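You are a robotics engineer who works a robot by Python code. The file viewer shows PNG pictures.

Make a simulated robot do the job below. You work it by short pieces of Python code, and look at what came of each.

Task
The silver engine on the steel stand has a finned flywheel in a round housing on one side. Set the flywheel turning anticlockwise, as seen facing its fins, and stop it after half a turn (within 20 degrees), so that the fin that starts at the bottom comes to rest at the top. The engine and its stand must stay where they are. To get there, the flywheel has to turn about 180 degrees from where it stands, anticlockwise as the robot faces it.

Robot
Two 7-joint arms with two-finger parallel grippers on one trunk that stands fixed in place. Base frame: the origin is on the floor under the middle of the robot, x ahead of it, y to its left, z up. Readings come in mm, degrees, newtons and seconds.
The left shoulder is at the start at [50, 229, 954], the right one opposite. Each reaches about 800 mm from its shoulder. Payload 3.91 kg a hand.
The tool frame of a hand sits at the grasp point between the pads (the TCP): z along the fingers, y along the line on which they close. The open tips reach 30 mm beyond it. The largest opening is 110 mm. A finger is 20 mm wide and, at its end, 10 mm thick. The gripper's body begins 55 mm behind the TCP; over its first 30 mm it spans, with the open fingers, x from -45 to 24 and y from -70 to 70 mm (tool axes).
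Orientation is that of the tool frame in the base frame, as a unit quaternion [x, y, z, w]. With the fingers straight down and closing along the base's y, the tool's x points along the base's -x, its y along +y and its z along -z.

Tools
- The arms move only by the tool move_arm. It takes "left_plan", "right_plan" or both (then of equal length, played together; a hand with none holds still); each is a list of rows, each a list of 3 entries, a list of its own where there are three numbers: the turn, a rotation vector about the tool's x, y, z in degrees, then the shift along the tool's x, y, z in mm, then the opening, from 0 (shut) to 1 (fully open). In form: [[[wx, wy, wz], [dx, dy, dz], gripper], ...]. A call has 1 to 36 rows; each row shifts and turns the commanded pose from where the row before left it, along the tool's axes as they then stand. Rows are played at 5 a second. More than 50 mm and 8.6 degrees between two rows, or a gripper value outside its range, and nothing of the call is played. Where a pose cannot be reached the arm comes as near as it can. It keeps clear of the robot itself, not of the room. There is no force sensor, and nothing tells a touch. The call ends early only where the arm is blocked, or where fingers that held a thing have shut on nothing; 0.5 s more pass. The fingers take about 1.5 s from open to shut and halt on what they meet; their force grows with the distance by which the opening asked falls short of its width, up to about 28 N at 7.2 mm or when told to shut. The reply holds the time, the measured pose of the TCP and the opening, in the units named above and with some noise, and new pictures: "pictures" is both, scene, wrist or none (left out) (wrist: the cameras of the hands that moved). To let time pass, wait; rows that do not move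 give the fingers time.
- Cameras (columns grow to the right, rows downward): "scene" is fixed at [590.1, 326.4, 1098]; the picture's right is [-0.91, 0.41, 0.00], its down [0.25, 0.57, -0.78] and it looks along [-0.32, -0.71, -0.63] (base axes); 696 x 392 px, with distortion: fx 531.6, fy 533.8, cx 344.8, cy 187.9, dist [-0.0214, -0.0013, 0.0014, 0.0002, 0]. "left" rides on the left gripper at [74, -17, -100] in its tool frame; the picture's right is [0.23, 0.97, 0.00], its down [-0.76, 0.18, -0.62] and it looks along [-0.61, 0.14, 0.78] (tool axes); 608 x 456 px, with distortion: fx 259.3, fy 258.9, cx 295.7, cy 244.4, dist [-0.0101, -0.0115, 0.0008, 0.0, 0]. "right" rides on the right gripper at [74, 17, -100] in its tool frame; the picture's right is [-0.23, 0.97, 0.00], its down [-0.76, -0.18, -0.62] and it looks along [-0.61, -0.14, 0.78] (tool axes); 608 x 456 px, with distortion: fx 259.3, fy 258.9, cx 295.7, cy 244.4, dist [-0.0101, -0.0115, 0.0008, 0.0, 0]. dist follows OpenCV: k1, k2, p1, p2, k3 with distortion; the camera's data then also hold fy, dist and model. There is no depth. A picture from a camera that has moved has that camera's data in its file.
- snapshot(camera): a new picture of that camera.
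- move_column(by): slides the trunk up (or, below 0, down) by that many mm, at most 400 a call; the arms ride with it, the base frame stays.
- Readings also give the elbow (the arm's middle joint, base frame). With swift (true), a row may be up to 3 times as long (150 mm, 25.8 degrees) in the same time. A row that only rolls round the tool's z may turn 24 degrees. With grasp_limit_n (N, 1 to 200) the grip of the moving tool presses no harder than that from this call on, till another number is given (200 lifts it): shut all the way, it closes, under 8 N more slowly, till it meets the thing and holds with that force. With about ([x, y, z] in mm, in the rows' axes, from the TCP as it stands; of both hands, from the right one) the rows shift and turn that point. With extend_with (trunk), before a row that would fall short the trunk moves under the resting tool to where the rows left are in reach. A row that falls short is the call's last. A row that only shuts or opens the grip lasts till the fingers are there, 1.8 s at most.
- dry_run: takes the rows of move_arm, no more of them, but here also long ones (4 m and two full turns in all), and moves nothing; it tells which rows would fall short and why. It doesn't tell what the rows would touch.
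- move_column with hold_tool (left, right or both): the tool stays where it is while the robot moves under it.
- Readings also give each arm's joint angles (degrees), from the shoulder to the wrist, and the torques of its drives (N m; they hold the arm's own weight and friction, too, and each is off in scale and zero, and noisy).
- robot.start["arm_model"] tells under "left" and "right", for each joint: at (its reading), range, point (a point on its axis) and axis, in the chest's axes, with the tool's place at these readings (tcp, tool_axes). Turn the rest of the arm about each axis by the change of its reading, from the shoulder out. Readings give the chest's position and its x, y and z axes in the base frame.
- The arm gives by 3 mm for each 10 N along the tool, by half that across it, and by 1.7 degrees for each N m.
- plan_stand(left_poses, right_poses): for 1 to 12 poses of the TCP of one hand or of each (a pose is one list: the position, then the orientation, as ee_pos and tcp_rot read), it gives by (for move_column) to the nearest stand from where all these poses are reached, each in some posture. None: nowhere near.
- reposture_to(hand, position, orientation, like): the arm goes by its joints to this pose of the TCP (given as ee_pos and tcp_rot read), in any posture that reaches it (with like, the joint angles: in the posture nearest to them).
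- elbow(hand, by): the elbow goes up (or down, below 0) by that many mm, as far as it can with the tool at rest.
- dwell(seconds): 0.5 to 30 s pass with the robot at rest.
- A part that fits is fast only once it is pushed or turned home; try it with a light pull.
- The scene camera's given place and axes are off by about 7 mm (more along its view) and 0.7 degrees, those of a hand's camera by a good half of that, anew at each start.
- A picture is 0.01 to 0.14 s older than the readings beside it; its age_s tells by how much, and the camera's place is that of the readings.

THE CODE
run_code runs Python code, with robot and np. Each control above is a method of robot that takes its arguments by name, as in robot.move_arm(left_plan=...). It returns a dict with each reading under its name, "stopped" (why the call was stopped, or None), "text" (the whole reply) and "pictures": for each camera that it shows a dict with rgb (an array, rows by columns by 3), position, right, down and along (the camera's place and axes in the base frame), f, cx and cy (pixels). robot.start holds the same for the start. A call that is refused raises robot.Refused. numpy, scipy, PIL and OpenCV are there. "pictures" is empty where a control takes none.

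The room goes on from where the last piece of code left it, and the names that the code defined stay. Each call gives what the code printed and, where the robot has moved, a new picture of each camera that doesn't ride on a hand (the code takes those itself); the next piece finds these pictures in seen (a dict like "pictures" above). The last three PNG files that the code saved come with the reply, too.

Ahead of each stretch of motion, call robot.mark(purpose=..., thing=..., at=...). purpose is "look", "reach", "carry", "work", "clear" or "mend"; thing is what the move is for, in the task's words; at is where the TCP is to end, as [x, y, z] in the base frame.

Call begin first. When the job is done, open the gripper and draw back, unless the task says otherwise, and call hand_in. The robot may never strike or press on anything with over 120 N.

Request:
begin()

```text
The code runs in /workdir/runs/start0.
time_s: 0.0
left_ee_pos: [346.9, 68.1, 700.1]
left_tcp_rot: [0.0, 1.0, 0.001, 0.0]
left_width: 110.0
left_joint angles: [49.7, 23.4, -60.4, 119.4, 60.8, -115.2, 79.6]
left_joint torques: [10.42, -1.78, 4.9, 4.05, -0.18, 0.04, 0.17]
left_elbow: [280.0, 333.9, 770.3]
right_ee_pos: [306.5, -281.0, 777.5]
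right_tcp_rot: [-0.001, 1.0, 0.0, -0.001]
right_width: 110.1
right_joint angles: [35.8, 65.3, -25.8, 136.7, 84.8, -112.8, 58.4]
right_joint torques: [7.32, 4.02, 6.94, 0.3, 0.05, 0.03, 0.14]
right_elbow: [145.5, -505.6, 853.4]
trunk travel left (down, up): [-174.0, 329.0]
chest position: [0.5, -0.1, 953.9]
chest axes: [[1.0, 0.0002, 0.0], [-0.0002, 1.0, 0.0], [0.0, 0.0, 1.0]]
at 0 s; pictures: scene
```

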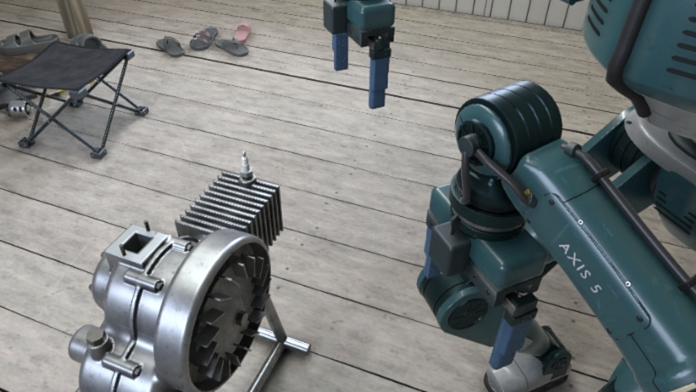

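```python
from PIL import Image
import cv2
print(robot.start.keys())
print(robot.start['arm_model'])
S={}
for c in ['scene','left','right']:
    r=robot.snapshot(camera=c)
    p=r['pictures'][c]; S[c]=p
    print(c,{k:v for k,v in p.items() if k!='rgb'})
    im=Image.fromarray(p['rgb']); im=im.resize((im.width*2,im.height*2),Image.LANCZOS); im.save(c+'.png')
```

```text
dict_keys(['stopped', 'text', 'time_s', 'left_ee_pos', 'left_tcp_rot', 'left_width', 'left_joint angles', 'left_joint torques', 'left_elbow', 'right_ee_pos', 'right_tcp_rot', 'right_width', 'right_joint angles', 'right_joint torques', 'right_elbow', 'trunk travel left (down, up)', 'chest position', 'chest axes', 'pictures', 'arm_model'])
{'left': {'at': [49.68, 23.42, -60.38, 119.43, 60.79, -115.17, 79.56], 'range': [[-66.0, 170.0], [-23.0, 147.0], [-147.0, 147.0], [2.0, 144.0], [-164.0, 164.0], [-115.0, 115.0], [-172.0, 172.0]], 'point': [[50.0, 164.6, 0.0], [50.0, 229.0, 0.0], [115.1, 266.0, -55.2], [278.6, 336.3, -181.0], [312.2, 249.9, -149.0], [345.8, 68.3, -62.3], [345.8, 68.3, -117.3]], 'axis': [[0.0, -1.0, 0.0], [0.647, 0.0, 0.7625], [-0.6997, -0.3975, 0.5937], [-0.4127, -0.4535, -0.79], [-0.1643, 0.8901, -0.4252], [-0.9834, -0.1815, 0.0], [0.0, -0.0001, 1.0]], 'slides': [False, False, False, False, False, False, False], 'tcp': [345.8, 68.4, -252.3], 'tool_axes': [[-1.0, -0.0003, 0.0], [-0.0003, 1.0, 0.0001], [0.0, 0.0001, -1.0]]}, 'right': {'at': [35.77, 65.34, -25.77, 136.71, 84.84, -112.83, 58.39], 'range': [[-66.0, 170.0], [-23.0, 147.0], [-147.0, 147.0], [2.0, 144.0], [-164.0, 164.0], [-115.0, 115.0], [-172.0, 172.0]], 'point': [[50.0, -164.6, 0.0], [50.0, -229.0, 0.0], [72.7, -313.5, -31.5], [144.8, -507.1, -100.8], [208.4, -441.5, -65.3], [306.7, -281.2, 13.8], [306.8, -281.2, -41.2]], 'axis':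 [[0.0, -1.0, 0.0], [-0.8113, 0.0, -0.5846], [0.2439, -0.9088, -0.3385], [-0.1257, -0.3757, 0.9182], [0.4819, 0.7859, 0.3875], [0.8524, -0.5229, 0.0006], [0.0002, -0.0008, -1.0]], 'slides': [False, False, False, False, False, False, False], 'tcp': [306.8, -281.3, -176.2], 'tool_axes': [[-1.0, -0.0014, -0.0002], [-0.0014, 1.0, -0.0008], [0.0002, -0.0008, -1.0]]}}
scene {'position': array([ 590.1,  326.4, 1098. ]), 'right': array([-0.9135,  0.4069,  0.    ]), 'down': array([ 0.2548,  0.5719, -0.7798]), 'along': array([-0.3173, -0.7123, -0.6261]), 'f': 531.6, 'cx': 344.8, 'cy': 187.9, 'fy': 533.8, 'dist': array([-0.0214, -0.0013,  0.0014,  0.0002,  0.    ]), 'model': 'radial', 'age_s': 0.059}
left {'position': array([274.2,  51.1, 802.2]), 'right': array([-2.284e-01,  9.735e-01,  4.000e-04]), 'down': array([0.7615, 0.1783, 0.6232]), 'along': array([ 0.6067,  0.1426, -0.7821]), 'f': 259.3, 'cx': 295.7, 'cy': 244.4, 'fy': 258.9, 'dist': array([-0.0101, -0.0115,  0.0008,  0.    ,  0.    ]), 'model': 'radial', 'age_s': 0.015}
right {'position': array([ 233. , -262.7,  877.5]), 'right': array([ 2.239e-01,  9.746e-01, -7.000e-04]), 'down': array([ 0.7619, -0.1746,  0.6238]), 'along': array([ 0.6079, -0.1402, -0.7816]), 'f': 259.3, 'cx': 295.7, 'cy': 244.4, 'fy': 258.9, 'dist': array([-0.0101, -0.0115,  0.0008,  0.    ,  0.    ]), 'model': 'radial', 'age_s': 0.026}
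at 0 s; pictures: scene.png, left.png, right.png
```

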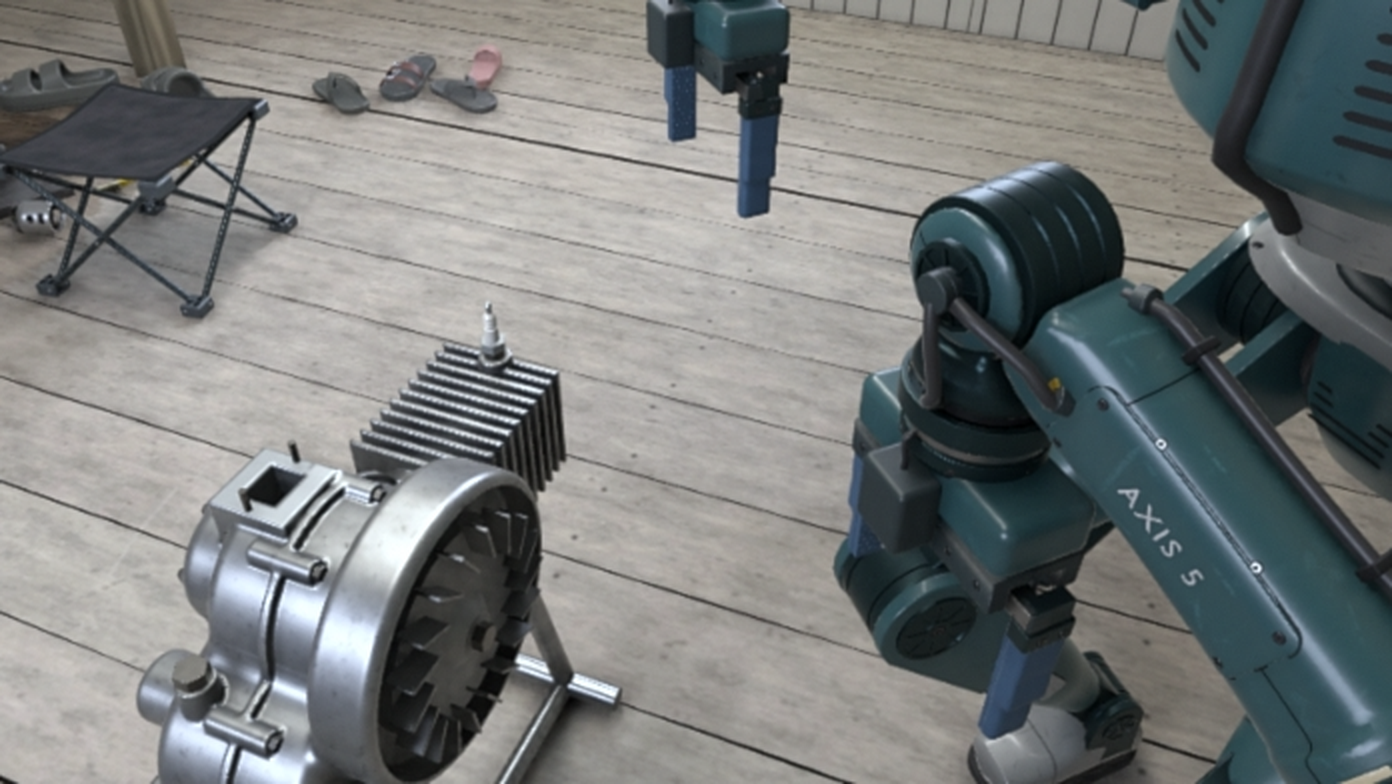

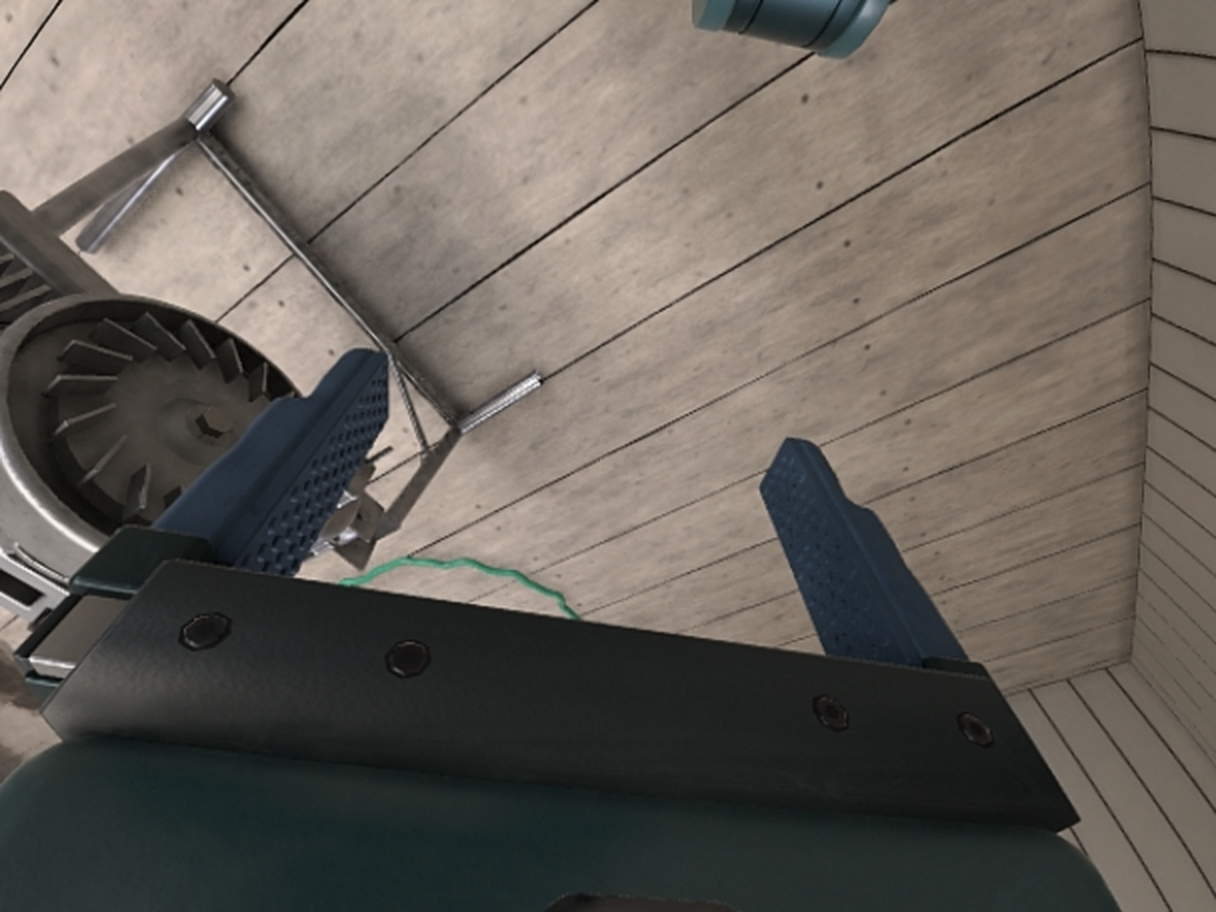

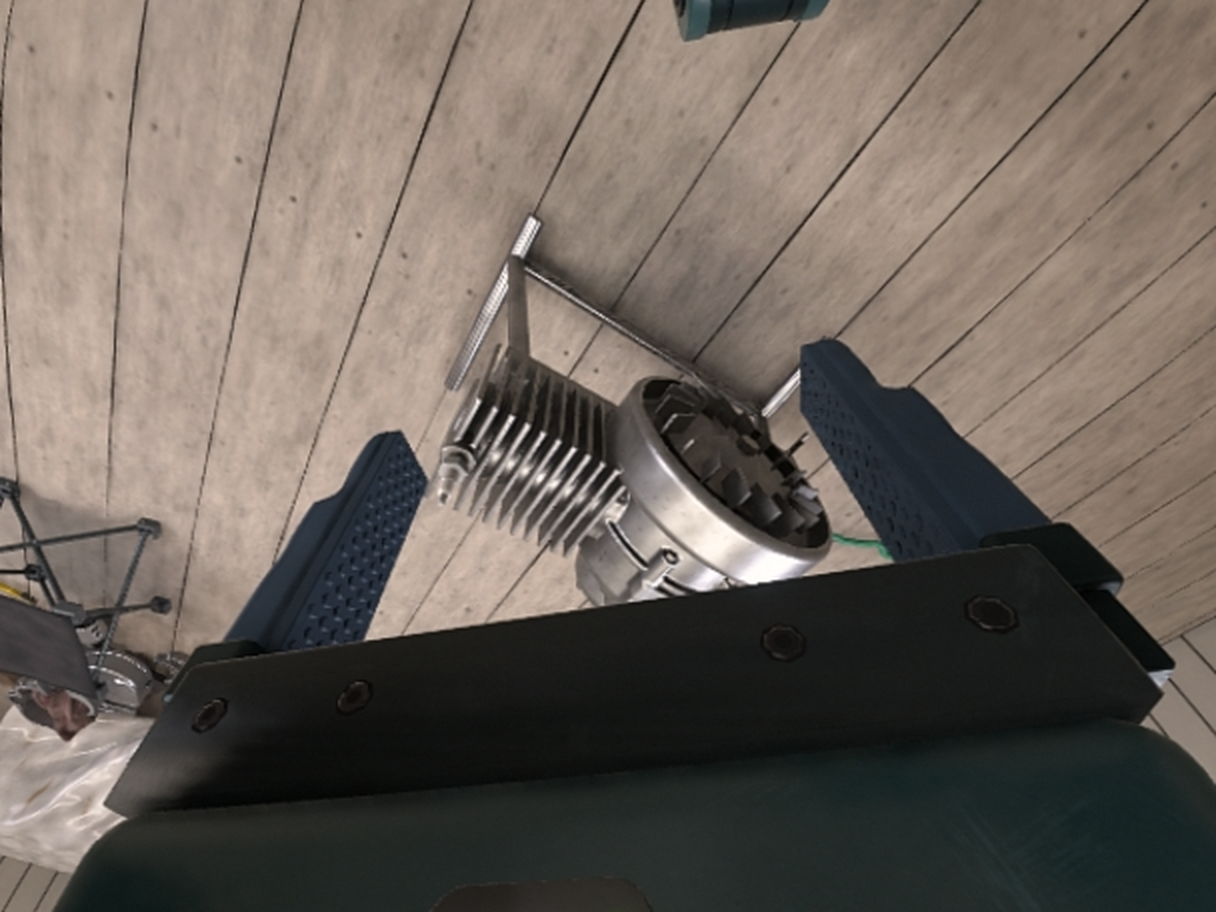

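```python
def avg(c,n=8):
    ims=[robot.snapshot(camera=c)['pictures'][c] for _ in range(n)]
    p=dict(ims[-1]); p['rgb']=np.mean([i['rgb'].astype(float) for i in ims],0)
    for k in ['position','right','down','along']: p[k]=np.mean([i[k] for i in ims],0)
    return p
from PIL import ImageDraw
def crop(p,box,s,name,gamma=0.7,pts=None,grid=10):
    a=np.clip((np.asarray(p['rgb'],float)/255)**gamma*255,0,255).astype(np.uint8)
    x0,y0,x1,y1=box
    im=Image.fromarray(a).crop(box).resize(((x1-x0)*s,(y1-y0)*s),Image.BICUBIC)
    d=ImageDraw.Draw(im)
    if grid:
        for x in range((x0//grid+1)*grid,x1,grid):
            X=(x-x0+.5)*s; d.line([X,0,X,8],fill=(255,255,0)); d.text((X-8,10),str(x),fill=(255,255,0))
        for y in range((y0//grid+1)*grid,y1,grid):
            Y=(y-y0+.5)*s; d.line([0,Y,8,Y],fill=(255,255,0)); d.text((10,Y-5),str(y),fill=(255,255,0))
    if pts is not None:
        for q in pts:
            X=(q[0]-x0+.5)*s;Y=(q[1]-y0+.5)*s; d.ellipse([X-1.5,Y-1.5,X+1.5,Y+1.5],fill=(255,0,0))
    im.save(name)
S={c:avg(c) for c in ['scene','left','right']}
crop(S['scene'],(140,220,300,392),6,'a.png')
crop(S['left'],(0,130,170,300),6,'b.png')
crop(S['right'],(295,175,430,305),8,'c.png')
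print(robot.snapshot(camera='scene')['text'])
```

```text
taken
at 0 s; pictures: a.png, b.png, c.png
```

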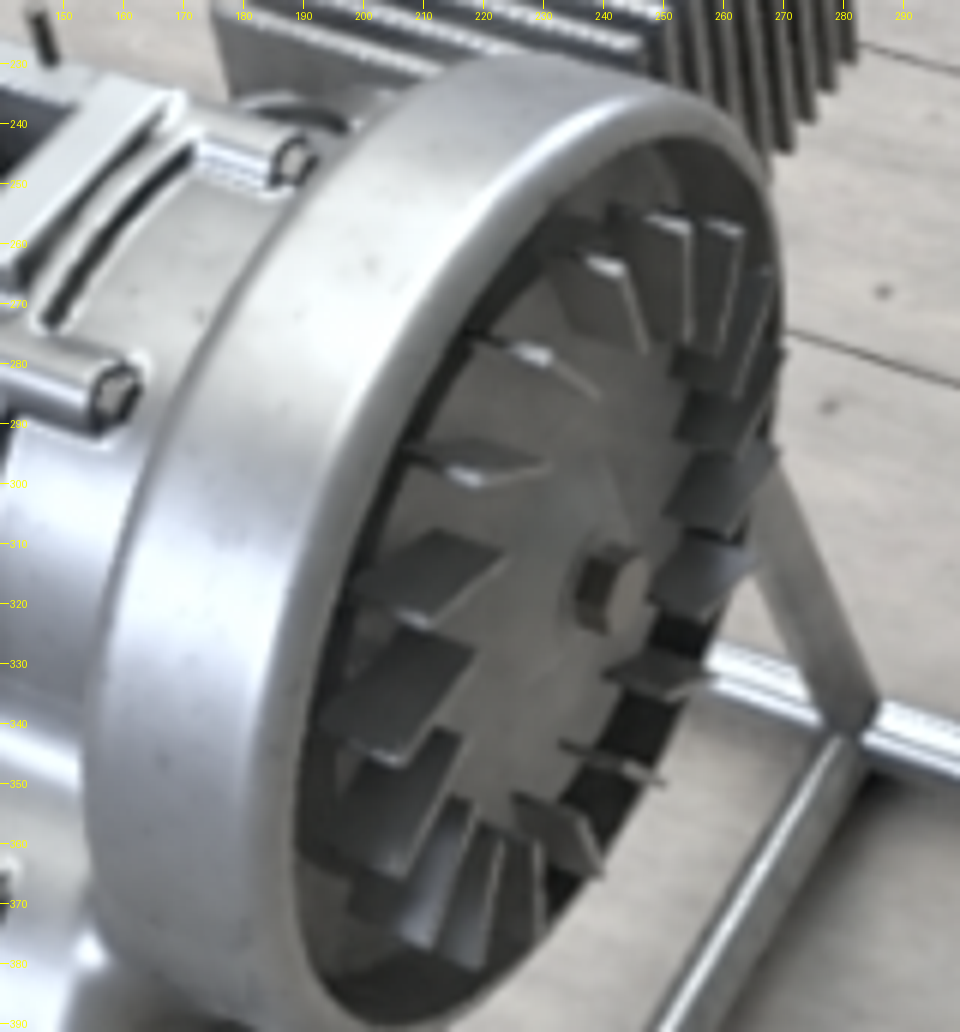

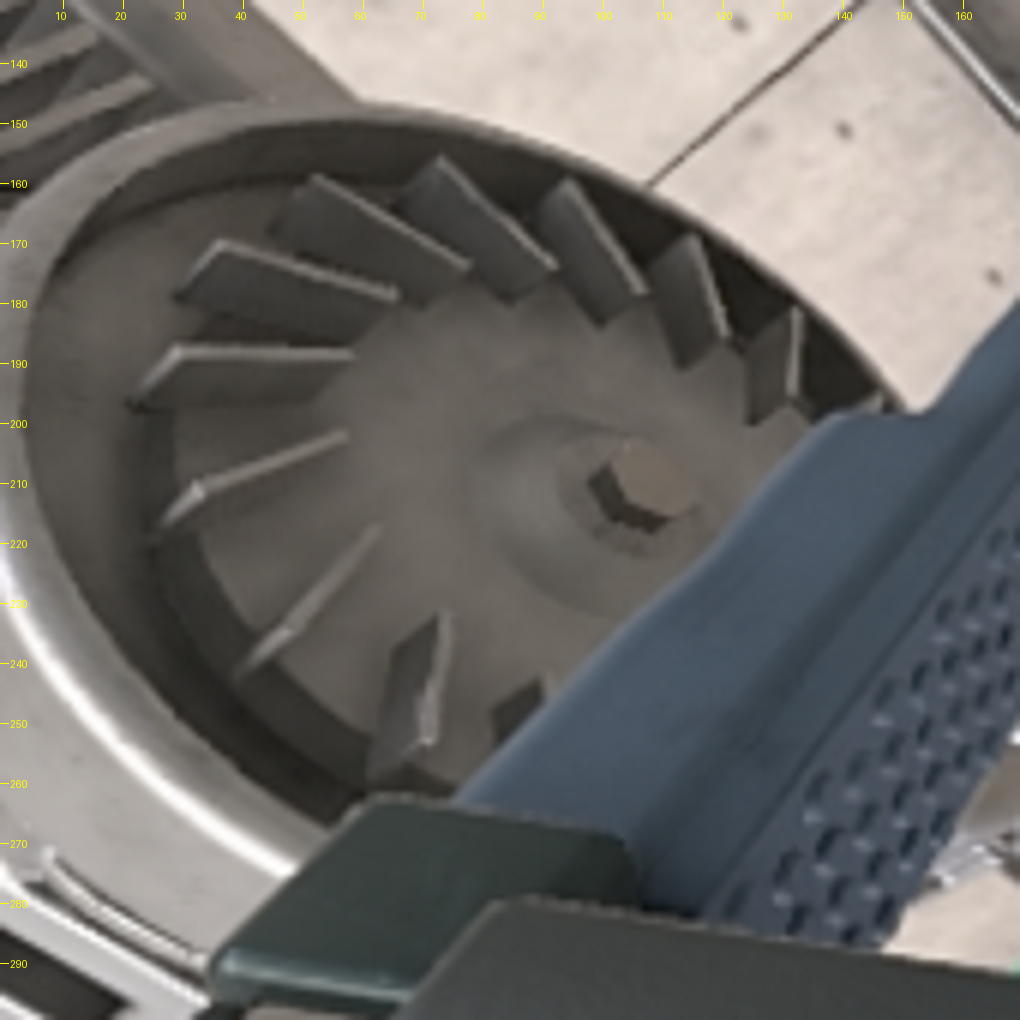

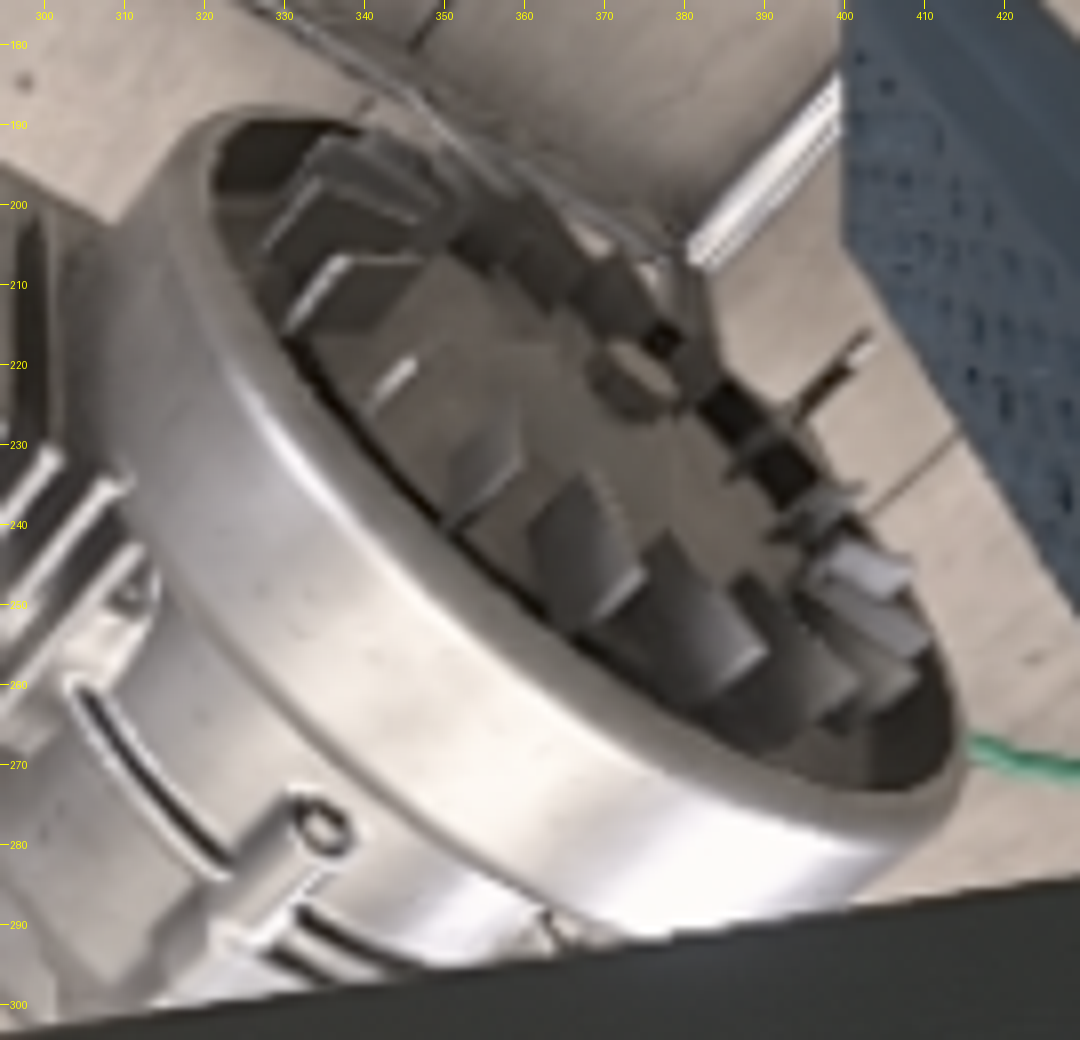

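```python
from scipy.optimize import least_squares
from scipy.spatial.transform import Rotation as Rot
def Rc(p):
    R=np.array([p['right'],p['down'],p['along']]); U,_,V=np.linalg.svd(R); return U@V
def K(p): return np.array([[p['f'],0,p['cx']],[0,p['fy'],p['cy']],[0,0,1.]])
def proj(p,X,dc=None):
    X=np.atleast_2d(X).astype(float); R=Rc(p); pos=p['position']
    if dc is not None:
        pos=pos+dc[:3]; R=Rot.from_rotvec(np.radians(dc[3:])).as_matrix()@R
    Xc=(X-pos)@R.T
    return cv2.projectPoints(Xc,np.zeros(3),np.zeros(3),K(p),np.array(p['dist'],float))[0][:,0]
def ray(p,uv):
    x=cv2.undistortPoints(np.array([[uv]],float),K(p),np.array(p['dist'],float))[0,0]
    d=Rc(p).T@np.array([x[0],x[1],1]); return d/np.linalg.norm(d)
def tri(obs):
    A=0;b=0
    for p,uv in obs:
        d=ray(p,uv);M=np.eye(3)-np.outer(d,d);A=A+M;b=b+M@p['position']
    X=np.linalg.solve(A,b); return X,[np.round(proj(p,X)[0]-uv,1) for p,uv in obs]
print(tri([(S['scene'],(244.5,317.5)),(S['left'],(108,209)),(S['right'],(375,220.5))]))
print('plug',tri([(S['scene'],(244,151)),(S['right'],(220,252))]))
sc_out=[(243,264),(254,257.5),(263,258),(268,264),(271,278),(269,294),(265,314),(258,333),(250,350),(240,365),(230,375),(220,381),(211.5,377.5),(206,366),(206,346.5),(211,323.5),(219,299.5),(231,278.5)]
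lf_out=[(132,181),(115,168.5),(94.5,159),(73,155.5),(52,159),(36,170),(29,188),(32.5,210.7),(47.5,234.7),(71,253)]
lf_in=[(131.5,195),(121,185.5),(107,178.5),(92,174),(77.5,174),(66,178.7),(58.3,188.7),(57.5,201.8),(62.7,217),(74,232)]
rt_out=[(337.5,207),(346,219.5),(360,232),(375,246),(390,256),(401.5,260.5),(409,259)]
def frame(yaw,pit):
    a=np.array([np.cos(yaw)*np.cos(pit),np.sin(yaw)*np.cos(pit),np.sin(pit)]) # into the wheel
    r=np.cross(a,[0,0,1]);r/=np.linalg.norm(r);u=np.cross(r,a);return a,r,u
def circ(C,yaw,pit,R,th,d=0):
    a,r,u=frame(yaw,pit); th=np.atleast_1d(th)
    return C+d*a+R*(np.cos(th)[:,None]*r+np.sin(th)[:,None]*u)
def res(x):
    P=circ(x[:3],x[3],x[4],x[5],np.linspace(0,2*np.pi,3000))
    o=[]
    for c,pts in [('scene',sc_out),('left',lf_out),('right',rt_out)]:
        q=proj(S[c],P)
        for t in pts:o.append(np.min(np.linalg.norm(q-t,axis=1)))
    return o
X0=tri([(S['scene'],(244.5,317.5)),(S['left'],(108,209)),(S['right'],(375,220.5))])[0]
f=least_squares(res,[*X0,-0.2,0,80],diff_step=1e-3);print(f.x,np.degrees(f.x[3:5]),np.round(f.fun,1))
x=f.x;th=np.linspace(0,2*np.pi,3601);P=circ(x[:3],x[3],x[4],x[5],th)
for c,pts in [('scene',sc_out),('left',lf_out),('right',rt_out)]:
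    q=proj(S[c],P);print(c,[np.argmin(np.linalg.norm(q-t,axis=1))/10 for t in pts])
```

```text
(array([ 527.90285966, -176.30996925,  469.23783913]), [array([-1.3, -0.4]), array([-0.3, -1.3]), array([ 0.9, -0.1])])
plug (array([ 446.1919771 , -424.31573202,  584.2129442 ]), [array([-1.6, -1.7]), array([ 1.3, -2.4])])
[ 5.31280380e+02 -1.77147758e+02  4.70701339e+02 -7.74062531e-01
 -2.54221315e-04  9.08668160e+01] [-4.43505161e+01 -1.45658084e-02] [1.6 1.8 0.1 1.2 1.7 0.5 0.6 0.1 0.1 0.2 0.5 0.6 0.1 0.4 0.2 0.9 0.6 1.4
 1.1 0.5 0.1 0.1 0.7 0.6 0.5 0.1 0.9 0.7 2.  1.8 0.1 1.  1.5 1.4 0.6]
scene [np.float64(73.6), np.float64(51.7), np.float64(28.7), np.float64(13.5), np.float64(352.5), np.float64(333.6), np.float64(312.6), np.float64(292.9), np.float64(274.3), np.float64(254.8), np.float64(236.4), np.float64(216.0), np.float64(195.9), np.float64(175.5), np.float64(154.7), np.float64(134.8), np.float64(114.8), np.float64(94.1)]
left [np.float64(274.5), np.float64(294.1), np.float64(314.2), np.float64(333.8), np.float64(354.4), np.float64(15.0), np.float64(35.0), np.float64(54.7), np.float64(74.9), np.float64(94.6)]
right [np.float64(12.2), np.float64(32.1), np.float64(51.8), np.float64(72.2), np.float64(92.0), np.float64(109.7), np.float64(126.1)]
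at 0 s; pictures: none, as the robot has not moved
```

```python
sc_ang=[74.5-20*i for i in range(18)]
lf_ang=[274.5+20*i for i in range(10)]
rt_ang=[14.5+20*i for i in range(7)]
sc_in={74.5:(247.5,278),54.5:(255,278),34.5:(260,277),94.5:(239.5,285.5),114.5:(231,297.5),134.5:(224,312),154.5:(218.5,328),174.5:(217,342),194.5:(218.5,353.5),214.5:(223.5,359),234.5:(229,360)}
sc_inb={134.5:(213,307.5),154.5:(207,324.5),294.5:(240,331.5),314.5:(247.5,319),334.5:(250,304.5),274.5:(232.5,343.5),254.5:(225,352)}
lf_inb={274.5:(124.5,200),294.5:(113,191),314.5:(99.5,184),334.5:(84,180)}
lf_outb={34.5:(21,197),14.5:(28.5,179),354.5:(44.5,168)}
def unpack(x): return x[:3],x[3],x[4]
def res(x):
    C,yaw,pit=x[:3],x[3],0
    Ro,Ri,t0,ti,h=x[4:9]; dc={'scene':x[9:15],'left':x[15:21],'right':x[21:27]}
    o=[]
    def add(c,R,t,d,ang,pts,w=1): o.extend((w*(proj(S[c],circ(C,yaw,pit,R,np.radians(np.array(list(ang))+t),d),dc[c])-np.array(list(pts)))).ravel())
    add('scene',Ro,t0,0,sc_ang,sc_out);add('left',Ro,t0,0,lf_ang,lf_out,2);add('right',Ro,t0,0,rt_ang,rt_out)
    add('left',Ri,ti,0,lf_ang,lf_in,2);add('scene',Ri,ti,0,sc_in.keys(),sc_in.values())
    add('scene',Ri,ti,h,sc_inb.keys(),sc_inb.values());add('left',Ri,ti,h,lf_inb.keys(),lf_inb.values());add('left',Ro,t0,h,lf_outb.keys(),lf_outb.values())
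    for c,uv in [('scene',(244.5,317.5)),('left',(108,209)),('right',(375,220.5))]: add(c,0,0,x[27],[0],[uv])
    o.extend(dc['scene']/[5,5,5,.5,.5,.5]);o.extend(dc['left']/[3,3,3,.3,.3,.3]);o.extend(dc['right']/[3,3,3,.3,.3,.3])
    return np.array(o)
f=least_squares(res,[531,-177,470,-.77,91,55,0,0,20]+[0]*19,loss='soft_l1');x=f.x
np.set_printoptions(suppress=True,precision=2,linewidth=150)
print(x[:3],np.degrees(x[3]),x[4:9],x[9:27],x[27]);print(f.fun)
X1=x.copy()
def overlay(p,C,yaw,Ro,Ri,t0,ti,h,box,s,name,dc=None,extra=[],gamma=.7):
    crop(p,box,s,name,gamma=gamma); im=Image.open(name);d=ImageDraw.Draw(im)
    def L(P,col):
        q=(proj(p,P,dc)-box[:2]+.5)*s; d.line([tuple(t) for t in q],fill=col)
    for k in range(18):
        a=14.5+20*k
        P=np.vstack([circ(C,yaw,0,Ro,np.radians(a+t0),h),circ(C,yaw,0,Ro,np.radians(a+t0)),circ(C,yaw,0,Ri,np.radians(a+ti)),circ(C,yaw,0,Ri,np.radians(a+ti),h)])
        L(P,(255,0,0))
    for R,dd in extra: L(circ(C,yaw,0,R,np.linspace(0,2*np.pi,100),dd),(0,255,0))
    im.save(name)
overlay(S['scene'],x[:3],x[3],*x[4:9],(140,220,300,392),6,'a.png',x[9:15],[(108,10)])
overlay(S['left'],x[:3],x[3],*x[4:9],(0,130,170,300),6,'b.png',x[15:21],[(108,10)])
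overlay(S['right'],x[:3],x[3],*x[4:9],(295,175,430,305),8,'c.png',x[21:27],[(108,10)])
```

```text
[ 531.65 -179.71  469.55] -45.23117522049653 [ 91.16  62.51  -0.01 -11.87  19.51] [ 1.7  -1.21  2.89 -0.04  0.05  0.22 -1.53 -0.47 -0.5  -0.03  0.11 -0.02  0.81  0.93 -0.41 -0.01 -0.06 -0.  ] -4.435142717093305
[-0.13  0.3  -0.05 -0.28 -0.25 -0.25  0.54  1.03  0.01 -0.3   1.18  0.19  1.26 -1.09  1.63 -0.77  0.8   0.47  0.46  0.86 -0.44  1.53 -0.71 -0.27
 -0.43 -0.36  0.32 -0.6   0.1   0.1  -0.3  -0.09  0.43  0.07 -0.22  0.4   1.1  -0.25 -0.21  0.04 -0.28  1.26 -0.87  0.71  0.07 -0.27  0.42 -0.53
 -0.35  0.06  0.23  0.85  0.4  -0.46 -0.24  0.49  0.45 -0.28  0.56 -0.05 -0.4   1.49 -0.04  0.32 -0.18 -0.43  0.11 -0.68 -0.24 -0.1   0.38  0.45
 -1.29  0.1  -0.46 -0.78  0.05 -0.17  0.35 -0.13 -0.65  0.24 -0.25 -0.33 -1.12  0.43 -0.05  0.3   1.07 -1.47 -0.44 -0.13 -1.09 -2.35 -1.03  1.43
 -0.34 -0.29  0.19 -0.44  0.32 -0.02  1.1  -0.14  0.76  0.34  0.5  -0.17 -0.49  0.44  0.09  0.17 -1.08  0.2   0.2  -1.06 -0.24  0.29 -1.95 -0.36
 -0.49  0.6   0.17 -0.28 -0.04 -0.38  0.01  0.6   0.18  0.22  0.04  0.13  0.74  0.31  0.41 -1.21  0.42 -1.5   0.3  -1.67 -0.25  0.99  0.58  0.45
  0.03  0.24  0.34 -0.24  0.58 -0.08  0.1   0.44 -0.51 -0.16 -0.17 -0.12  0.35 -0.06  0.27  0.31 -0.14 -0.03 -0.18 -0.01]
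at 0 s; pictures: a.png, b.png, c.png
```

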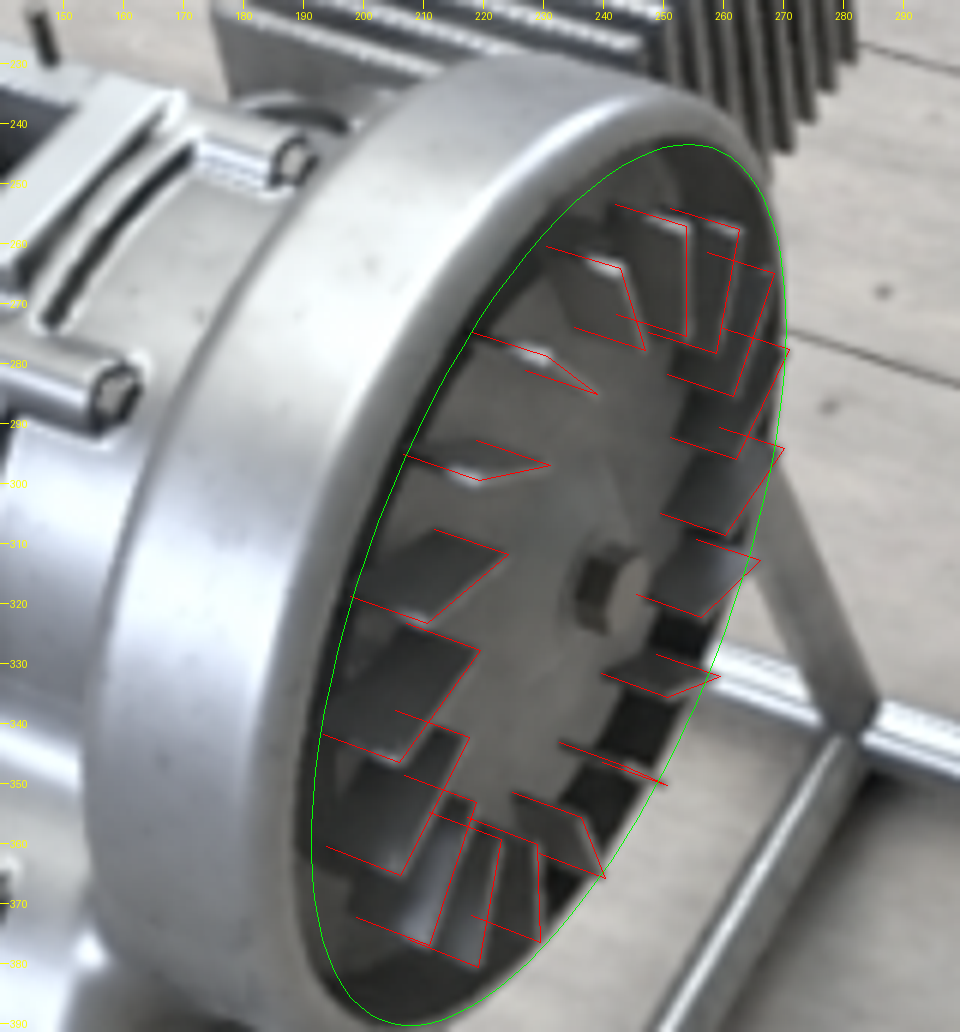

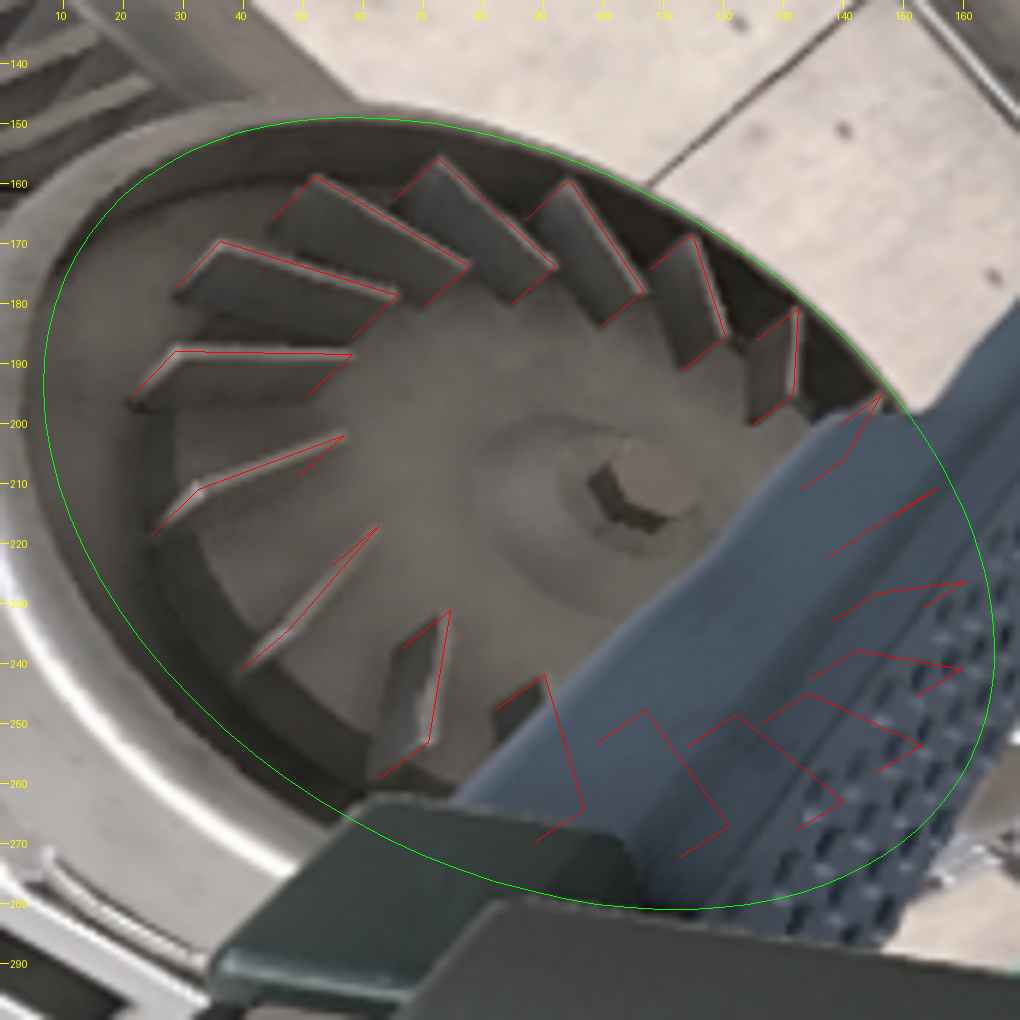

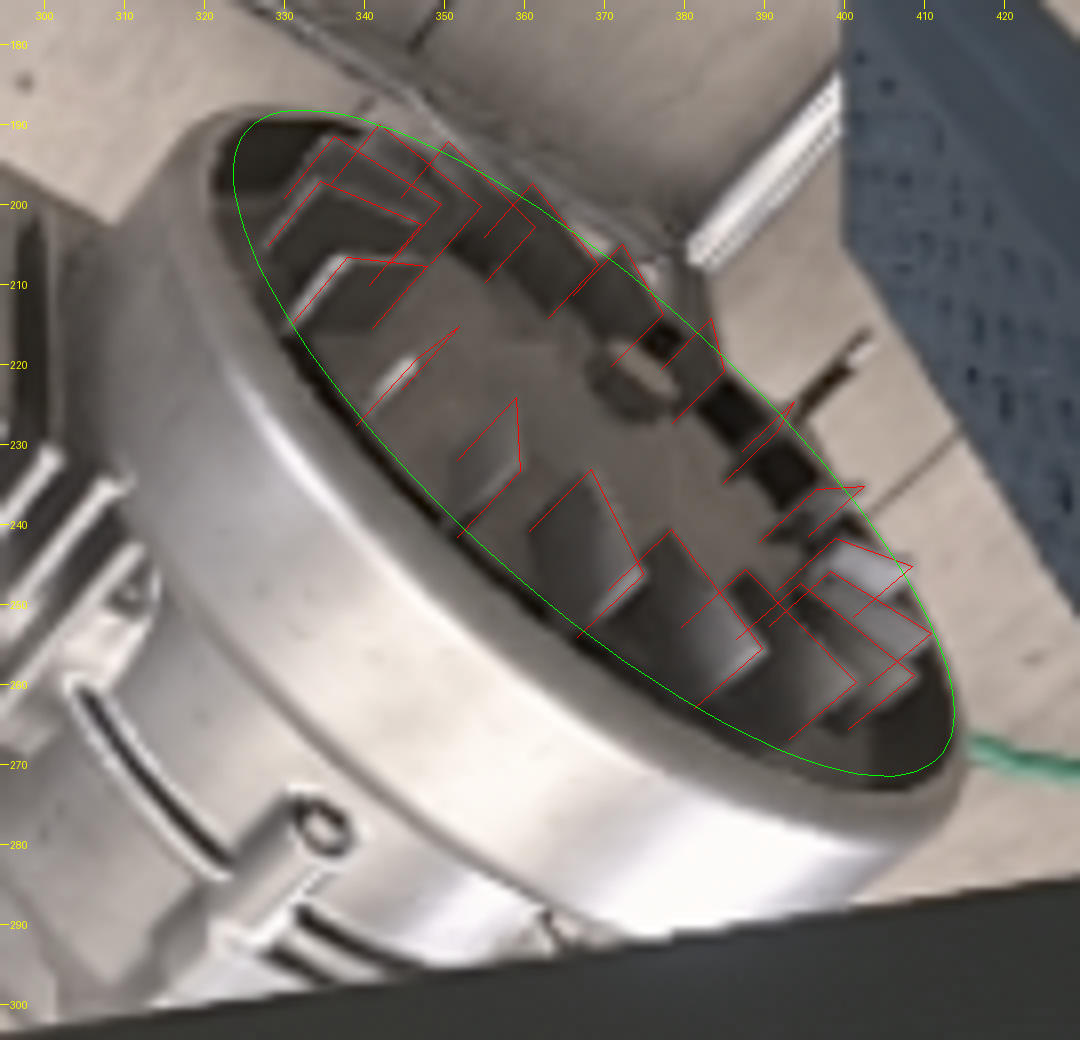

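```python
W=dict(C=X1[:3].copy(),yaw=X1[3],Ro=X1[4],Ri=X1[5],t0=X1[6],ti=X1[7],h=X1[8])
def grasp_pose(W,ang,turn=0,depth=-17,s=23,nn=0,sign=-1):
    a,r,u=frame(W['yaw'],0)
    O=circ(W['C'],W['yaw'],0,W['Ro'],np.radians(ang+W['t0']+turn))[0];I=circ(W['C'],W['yaw'],0,W['Ri'],np.radians(ang+W['ti']+turn))[0]
    e=(O-I)/np.linalg.norm(O-I); n=np.cross(-a,e)
    P=I+s*e+nn*n+depth*a
    xx=sign*e; R=np.column_stack([xx,np.cross(a,xx),a]); return P,R
def pl(P,R): return [*map(float,P),*map(float,Rot.from_matrix(R).as_quat())]
for ang in [-5.5,14.5,34.5]:
  for sign in [-1,1]:
    poses=[pl(*grasp_pose(W,ang,0,-80,sign=sign))]+[pl(*grasp_pose(W,ang,t,sign=sign)) for t in range(0,181,30)]+[pl(*grasp_pose(W,ang,180,-100,sign=sign))]
    try: print(ang,sign,robot.plan_stand(left_poses=poses)['text'])
    except Exception as ex: print(ex)
M=robot.start['arm_model']['left']
def fk(q,chest=np.array([0,0,954.]),M=M):
    T=np.eye(4);pts=[]
    for i in range(7):
        p=np.array(M['point'][i]);ax=np.array(M['axis'][i]);ax=ax/np.linalg.norm(ax)
        pts.append(T[:3,:3]@p+T[:3,3]+chest)
        R=Rot.from_rotvec(ax*np.radians(q[i]-M['at'][i])).as_matrix();A=np.eye(4);A[:3,:3]=R;A[:3,3]=p-R@p;T=T@A
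    return T[:3,:3]@M['tcp']+T[:3,3]+chest,T[:3,:3]@np.array(M['tool_axes']).T,np.array(pts)
lo,hi=np.array(M['range']).T
def ik(P,R,q0,z):
    def rs(q):
        p,r,_=fk(q,np.array([0,0,z]));return np.r_[p-P,200*Rot.from_matrix(r@R.T).as_rotvec(),0.02*(q-q0)]
    f=least_squares(rs,np.clip(q0,lo+1.01,hi-1.01),bounds=(lo+1,hi-1));return f.x,np.linalg.norm(f.fun[:6])
for z in [854,814]:
  for sign in [-1,1]:
    q=np.array([40,10,-50,60,40,-30,0.])
    print(z,sign)
    for t in range(0,181,45):
        q,e=ik(*grasp_pose(W,14.5,t,sign=sign),q,z);print(t,q,round(e,1))
```

```text
-5.5 -1 by: None
-5.5 1 by: None
14.5 -1 by: None
14.5 1 by: None
34.5 -1 by: None
34.5 1 by: None
854 -1
0 [ 13.78 -17.71 -43.68  54.58   4.98  13.38 -59.98] 0.0
45 [ 15.95 -11.99 -45.2   68.36  29.55   2.26 -33.73] 0.0
90 [ 24.2   -3.85 -48.92  69.17  56.43   2.17  -3.13] 0.0
135 [ 39.27   3.85 -71.37  56.88  62.74  18.42  61.15] 0.0
180 [ 43.97  -4.52 -88.44  31.59  58.72  34.86 126.73] 0.0
854 1
0 [ 23.5  -10.86 -64.48  54.65  61.85  20.25  84.82] 0.0
45 [ 20.78  -7.91 -53.77  68.36  80.95   7.91 104.06] 0.0
90 [ 19.76  -8.37 -39.96  69.13 101.3   -5.04 122.81] 0.0
135 [ 22.06 -10.81 -28.25  56.81 120.44 -17.67 142.49] 0.0
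180 [ 28.72 -15.82 -18.12  31.5  136.27 -32.3  161.85] 0.0
814 -1
0 [ 11.1  -17.45 -42.32  65.35  -3.91   4.65 -53.47] 0.0
45 [ 13.33 -14.32 -40.87  76.37  22.16  -6.29 -31.14] 0.0
90 [ 17.38 -11.4  -34.61  76.82  51.14 -11.63 -12.04] 0.0
135 [ 18.07 -16.51 -18.16  66.55  82.89 -22.46  -9.59] 0.0
180 [ 21.68 -20.49  -5.78  48.93 100.64 -30.93   5.95] 0.0
814 1
0 [ 18.01 -11.53 -54.85  65.4   71.    10.49  65.35] 0.0
45 [  7.57 -22.   -30.28  76.37  56.07 -13.   102.3 ] 0.0
90 [ 11.6  -22.   -20.66  76.79  59.49 -22.01 143.39] 0.0
135 [ 16.63 -22.    -9.78  66.5   76.48 -28.21 167.86] 0.0
180 [ 25.72  -9.13 -32.07  48.86 141.34 -20.22 171.  ] 0.0
at 0 s; pictures: scene
```

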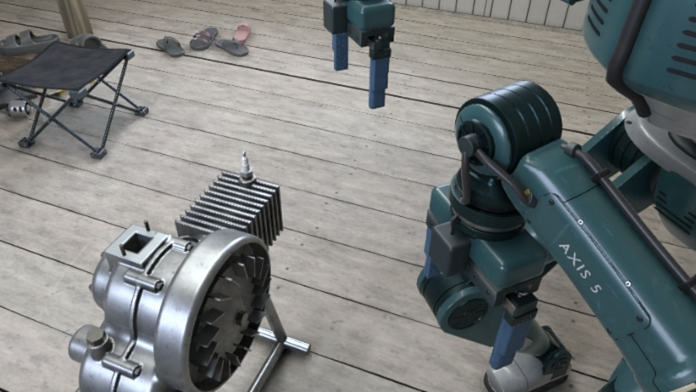

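```python
for sign in [-1,1]:
    print(sign,'pre',robot.plan_stand(left_poses=[pl(*grasp_pose(W,14.5,0,-80,sign=sign))])['text'])
    print([(t,robot.plan_stand(left_poses=[pl(*grasp_pose(W,14.5,t,sign=sign))])['by']) for t in range(0,360,30)])
    print('R',[(t,robot.plan_stand(right_poses=[pl(*grasp_pose(W,14.5,t,sign=sign))])['by']) for t in range(0,360,30)])
def cur(r,h='left'): return np.array(r[h+'_ee_pos'],float),Rot.from_quat(r[h+'_tcp_rot']).as_matrix()
def rows(P0,R0,poses,g):
    out=[];g=np.broadcast_to(g,len(poses))
    for (P,R),gg in zip(poses,g):
        out.append([np.degrees(Rot.from_matrix(R0.T@R).as_rotvec()).tolist(),(R0.T@(P-P0)).tolist(),float(gg)]);P0,R0=P,R
    return out
def line(P0,R0,P1,R1,n):
    v=Rot.from_matrix(R0.T@R1).as_rotvec()
    return [(P0+(P1-P0)*t,R0@Rot.from_rotvec(v*t).as_matrix()) for t in np.arange(1,n+1)/n]
P0,R0=cur(robot.start)
for ang in [14.5,54.5]:
    r=robot.dry_run(left_plan=rows(P0,R0,line(P0,R0,*grasp_pose(W,ang,0,-80),14)+[grasp_pose(W,ang,t) for t in range(0,181,10)],0.12));print(r['text'])
```

```text
-1 pre by: -100.0
[(0, -100.0), (30, -100.0), (60, None), (90, None), (120, -100.0), (150, -100.0), (180, None), (210, None), (240, None), (270, None), (300, None), (330, None)]
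R [(0, None), (30, None), (60, -100.0), (90, -100.0), (120, -100.0), (150, None), (180, None), (210, None), (240, None), (270, None), (300, -100.0), (330, None)]
1 pre by: None
[(0, None), (30, -100.0), (60, -100.0), (90, -100.0), (120, -100.0), (150, -100.0), (180, None), (210, None), (240, None), (270, None), (300, None), (330, None)]
R [(0, -100.0), (30, -100.0), (60, -100.0), (90, -100.0), (120, -100.0), (150, None), (180, None), (210, None), (240, None), (270, None), (300, -100.0), (330, -100.0)]
left hand would fall short: row 11, 12, 13, 14, 15, 16, 17, 23, 24, 25, 26, 27, 28, 29, 30, 31, 32, 33 (row 11: the arm would meet the robot's body; short by 7.0 mm and 2.0 degrees; the last pose is in reach with the trunk moved by -150.0 mm; with extend_with the robot looks for a place from which the rows are in reach)
left hand would fall short: row 19, 20, 21, 22, 23, 24, 25, 26, 27, 28, 29, 30, 31, 32, 33 (row 19: joint 7 at its end (1 is at the shoulder); short by 12.0 mm and 9.0 degrees; the last pose is in reach with the trunk moved by -150.0 mm; with extend_with the robot looks for a place from which the rows are in reach)
at 0 s; pictures: scene
```

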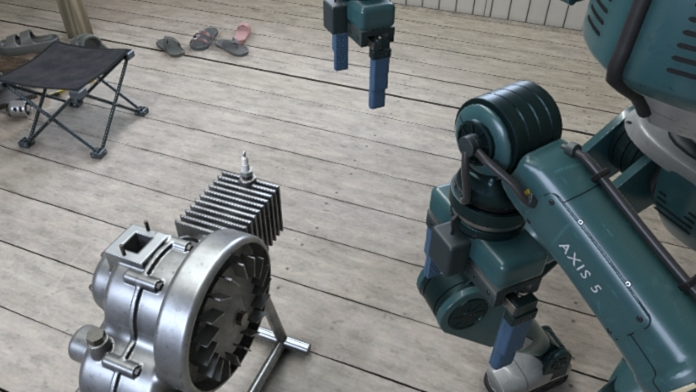

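```python
def ik2(P,R,q0,z,q2):
    def rs(q):
        p,r,_=fk(q,np.array([0,0,z]));return np.r_[p-P,200*Rot.from_matrix(r@R.T).as_rotvec(),0.003*(q-q0),0.1*(q[1]-q2)]
    f=least_squares(rs,np.clip(q0,lo+1.01,hi-1.01),bounds=(lo+1,hi-1));return f.x,np.linalg.norm(f.fun[:6])
for z in [824,804]:
 for q2 in [0,10]:
  for sign in [-1]:
    q=np.array([40,10,-70,60,60,30,-80.])
    print(z,q2,sign)
    for t in [-20,0,45,90,135,180,200]:
        q,e=ik2(*grasp_pose(W,14.5,t,sign=sign),q,z,q2);print(t,q,round(e,1),fk(q,np.array([0,0,z]))[2][3])
print('knee',tri([(S['left'],(420,25)),(S['right'],(408,8))]))
```

```text
824 0 -1
-20 [  36.85   -7.76  -89.35   54.99   94.8    33.92 -122.04] 0.0 [232.81 167.36 580.46]
0 [  39.38   -5.15  -89.75   62.91  105.3    34.14 -111.64] 0.0 [244.88 181.26 586.77]
45 [ 35.99   0.   -75.09  74.5  115.6   24.07 -87.36] 0.0 [236.39 209.72 576.17]
90 [ 28.61   0.01 -55.09  75.03 129.77   7.53 -69.08] 0.0 [208.54 212.67 557.3 ]
135 [ 28.24  -0.95 -46.84  64.31 163.    -5.76 -60.81] 0.0 [208.65 209.28 557.59]
180 [ 28.7   -6.74 -40.65  45.39 163.   -20.53 -22.69] 0.0 [210.46 179.7  562.55]
200 [ 29.3  -10.9  -37.12  35.4  163.   -27.14  -7.58] 0.0 [211.82 158.53 568.3 ]
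824 10 -1
-20 [  37.04   -7.75  -89.7    55.     95.16   34.11 -122.02] 0.1 [233.54 167.41 580.99]
0 [  39.47   -5.15  -89.9    62.92  105.43   34.23 -111.61] 0.0 [245.23 181.3  587.06]
45 [ 46.57   1.42 -89.68  74.51 120.43  33.83 -76.69] 0.0 [275.54 216.72 610.66]
90 [ 51.09   7.38 -88.96  75.03 118.76  29.23 -24.87] 0.0 [291.51 249.   629.57]
135 [ 51.31   8.24 -90.16  64.33  97.8   26.52  44.45] 0.0 [291.72 253.67 630.37]
180 [ 46.91   1.56 -90.67  45.41  72.77  30.82 114.38] 0.0 [276.6  217.49 611.75]
200 [ 44.16  -3.55 -90.17  35.44  64.51  34.18 141.6 ] 0.1 [264.7  189.85 602.86]
804 0 -1
-20 [  38.35   -5.92  -89.32   60.66  102.     33.81 -129.06] 0.0 [240.29 177.16 563.93]
0 [  41.05   -3.8   -89.68   67.65  111.86   34.62 -117.72] 0.0 [252.4  188.52 571.78]
45 [ 34.87   0.03 -71.62  78.13 123.84  22.99 -98.37] 0.0 [232.47 210.21 553.24]
90 [ 28.87   0.15 -54.01  78.48 150.58   9.52 -90.08] 0.0 [210.03 213.66 538.13]
135 [ 29.53   0.87 -48.81  68.6  162.28  -1.85 -57.29] 0.0 [214.38 218.69 540.55]
180 [ 28.34  -4.39 -42.83  52.11 163.   -15.67 -20.  ] 0.0 [209.19 191.72 539.8 ]
200 [ 27.74  -8.11 -39.76  44.29 163.   -21.29  -4.71] 0.0 [205.66 172.61 541.09]
804 10 -1
-20 [  38.6    -5.91  -89.73   60.67  102.35   34.06 -128.97] 0.0 [241.22 177.21 564.66]
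0 [  41.19   -3.79  -89.89   67.66  112.     34.75 -117.63] 0.0 [252.93 188.56 572.24]
45 [ 48.58   2.3  -89.63  78.13 126.21  34.85 -81.35] 0.0 [283.03 221.49 598.64]
90 [ 52.56   8.36 -88.13  78.49 125.    29.41 -30.66] 0.0 [296.26 254.36 616.27]
135 [ 51.45   9.77 -87.32  68.61 103.56  24.38  36.98] 0.0 [292.21 261.95 612.22]
180 [ 48.52   4.37 -90.64  52.12  80.02  28.82 107.31] 0.0 [282.62 232.72 598.08]
200 [ 45.66   0.3  -90.19  44.31  72.12  31.3  133.74] 0.0 [271.79 210.67 587.19]
knee (array([251.06, -67.69, 726.65]), [array([6302.2, 5216.7]), array([219.6,  42.2])])
at 0 s; pictures: none, as the robot has not moved
```

```python
robot.mark(purpose='reach',thing='flywheel',at=(P0+[0,0,-150]).round().tolist())
st=robot.move_column(by=-150);print(st['text'])
P0,R0=cur(st)
for sign in [-1,1]:
  for ang in [-5.5,14.5,34.5]:
    ps=line(P0,R0,*grasp_pose(W,ang,0,-80,sign=sign),14)+[grasp_pose(W,ang,t,sign=sign) for t in range(0,181,10)]+[grasp_pose(W,ang,180,-110,sign=sign)]
    print(sign,ang,robot.dry_run(left_plan=rows(P0,R0,ps,0.12))['text'])
```

```text
time_s: 2.4
left_ee_pos: [346.9, 69.1, 551.7]
left_tcp_rot: [0.0, 1.0, 0.001, 0.0]
left_width: 110.0
left_joint angles: [49.7, 23.4, -60.4, 119.4, 60.7, -115.2, 79.5]
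left_joint torques: [9.97, -1.73, 4.67, 3.81, -0.27, 0.13, 0.16]
left_elbow: [276.4, 333.3, 622.6]
right_ee_pos: [306.9, -281.0, 627.7]
right_tcp_rot: [-0.001, 1.0, 0.0, 0.0]
right_width: 110.1
right_joint angles: [35.6, 65.3, -25.6, 136.7, 84.8, -112.9, 58.4]
right_joint torques: [7.41, 4.19, 6.7, 0.12, 0.18, -0.03, 0.13]
right_elbow: [144.9, -507.2, 702.6]
trunk travel left (down, up): [-24.0, 479.0]
chest position: [0.6, 0.5, 804.6]
chest axes: [[1.0, 0.0, 0.0], [0.0, 1.0, 0.0], [0.0, 0.0, 1.0]]
-1 -5.5 left hand would fall short: row 8, 9, 10, 11, 12, 13, 14, 15, 16, 17, 18, 19, 20, 29, 30, 31, 32, 33, 34 (row 8: the arm would meet the robot's body; short by 3.0 mm and 2.0 degrees; another posture of the arm reaches the last pose; with extend_with the robot looks for a place from which the rows are in reach)
-1 14.5 left hand would fall short: row 10, 11, 12, 13, 14, 15, 16, 17, 18, 27, 28, 29, 30, 31, 32, 33, 34 (row 10: the arm would meet the robot's body; short by 19.0 mm and 9.0 degrees; another posture of the arm reaches the last pose; with extend_with the robot looks for a place from which the rows are in reach)
-1 34.5 left hand would fall short: row 25, 26, 27, 28, 29, 30, 31, 32, 33, 34 (row 25: the arm would meet the robot's body; short by 7.0 mm and 5.0 degrees; another posture of the arm reaches the last pose; with extend_with the robot looks for a place from which the rows are in reach)
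1 -5.5 left hand would fall short: row 12, 13, 14, 15, 16, 17, 18, 19, 20, 21, 22, 23, 24, 25, 26, 27, 28, 29, 30, 31, 32, 33 (row 12: the arm would meet the robot's body; short by 10.0 mm and 4.0 degrees; another posture of the arm reaches the last pose; with extend_with the robot looks for a place from which the rows are in reach)
1 14.5 left hand would fall short: row 12, 13, 14, 15, 16, 17, 18, 19, 20, 21, 22, 23, 24, 25, 26, 27, 28, 29, 30, 31, 32, 33, 34 (row 12: the arm would meet the robot's body; short by 19.0 mm and 8.0 degrees; another posture of the arm reaches the last pose; with extend_with the robot looks for a place from which the rows are in reach)
1 34.5 left hand would fall short: row 12, 13, 14, 15, 16, 17, 18, 19, 20, 21, 22, 23, 24, 25, 26, 27, 28, 29, 30, 31, 32, 33, 34 (row 12: the arm would meet the robot's body; short by 19.0 mm and 10.0 degrees; another posture of the arm reaches the last pose; with extend_with the robot looks for a place from which the rows are in reach)
at 2 s; pictures: scene
```

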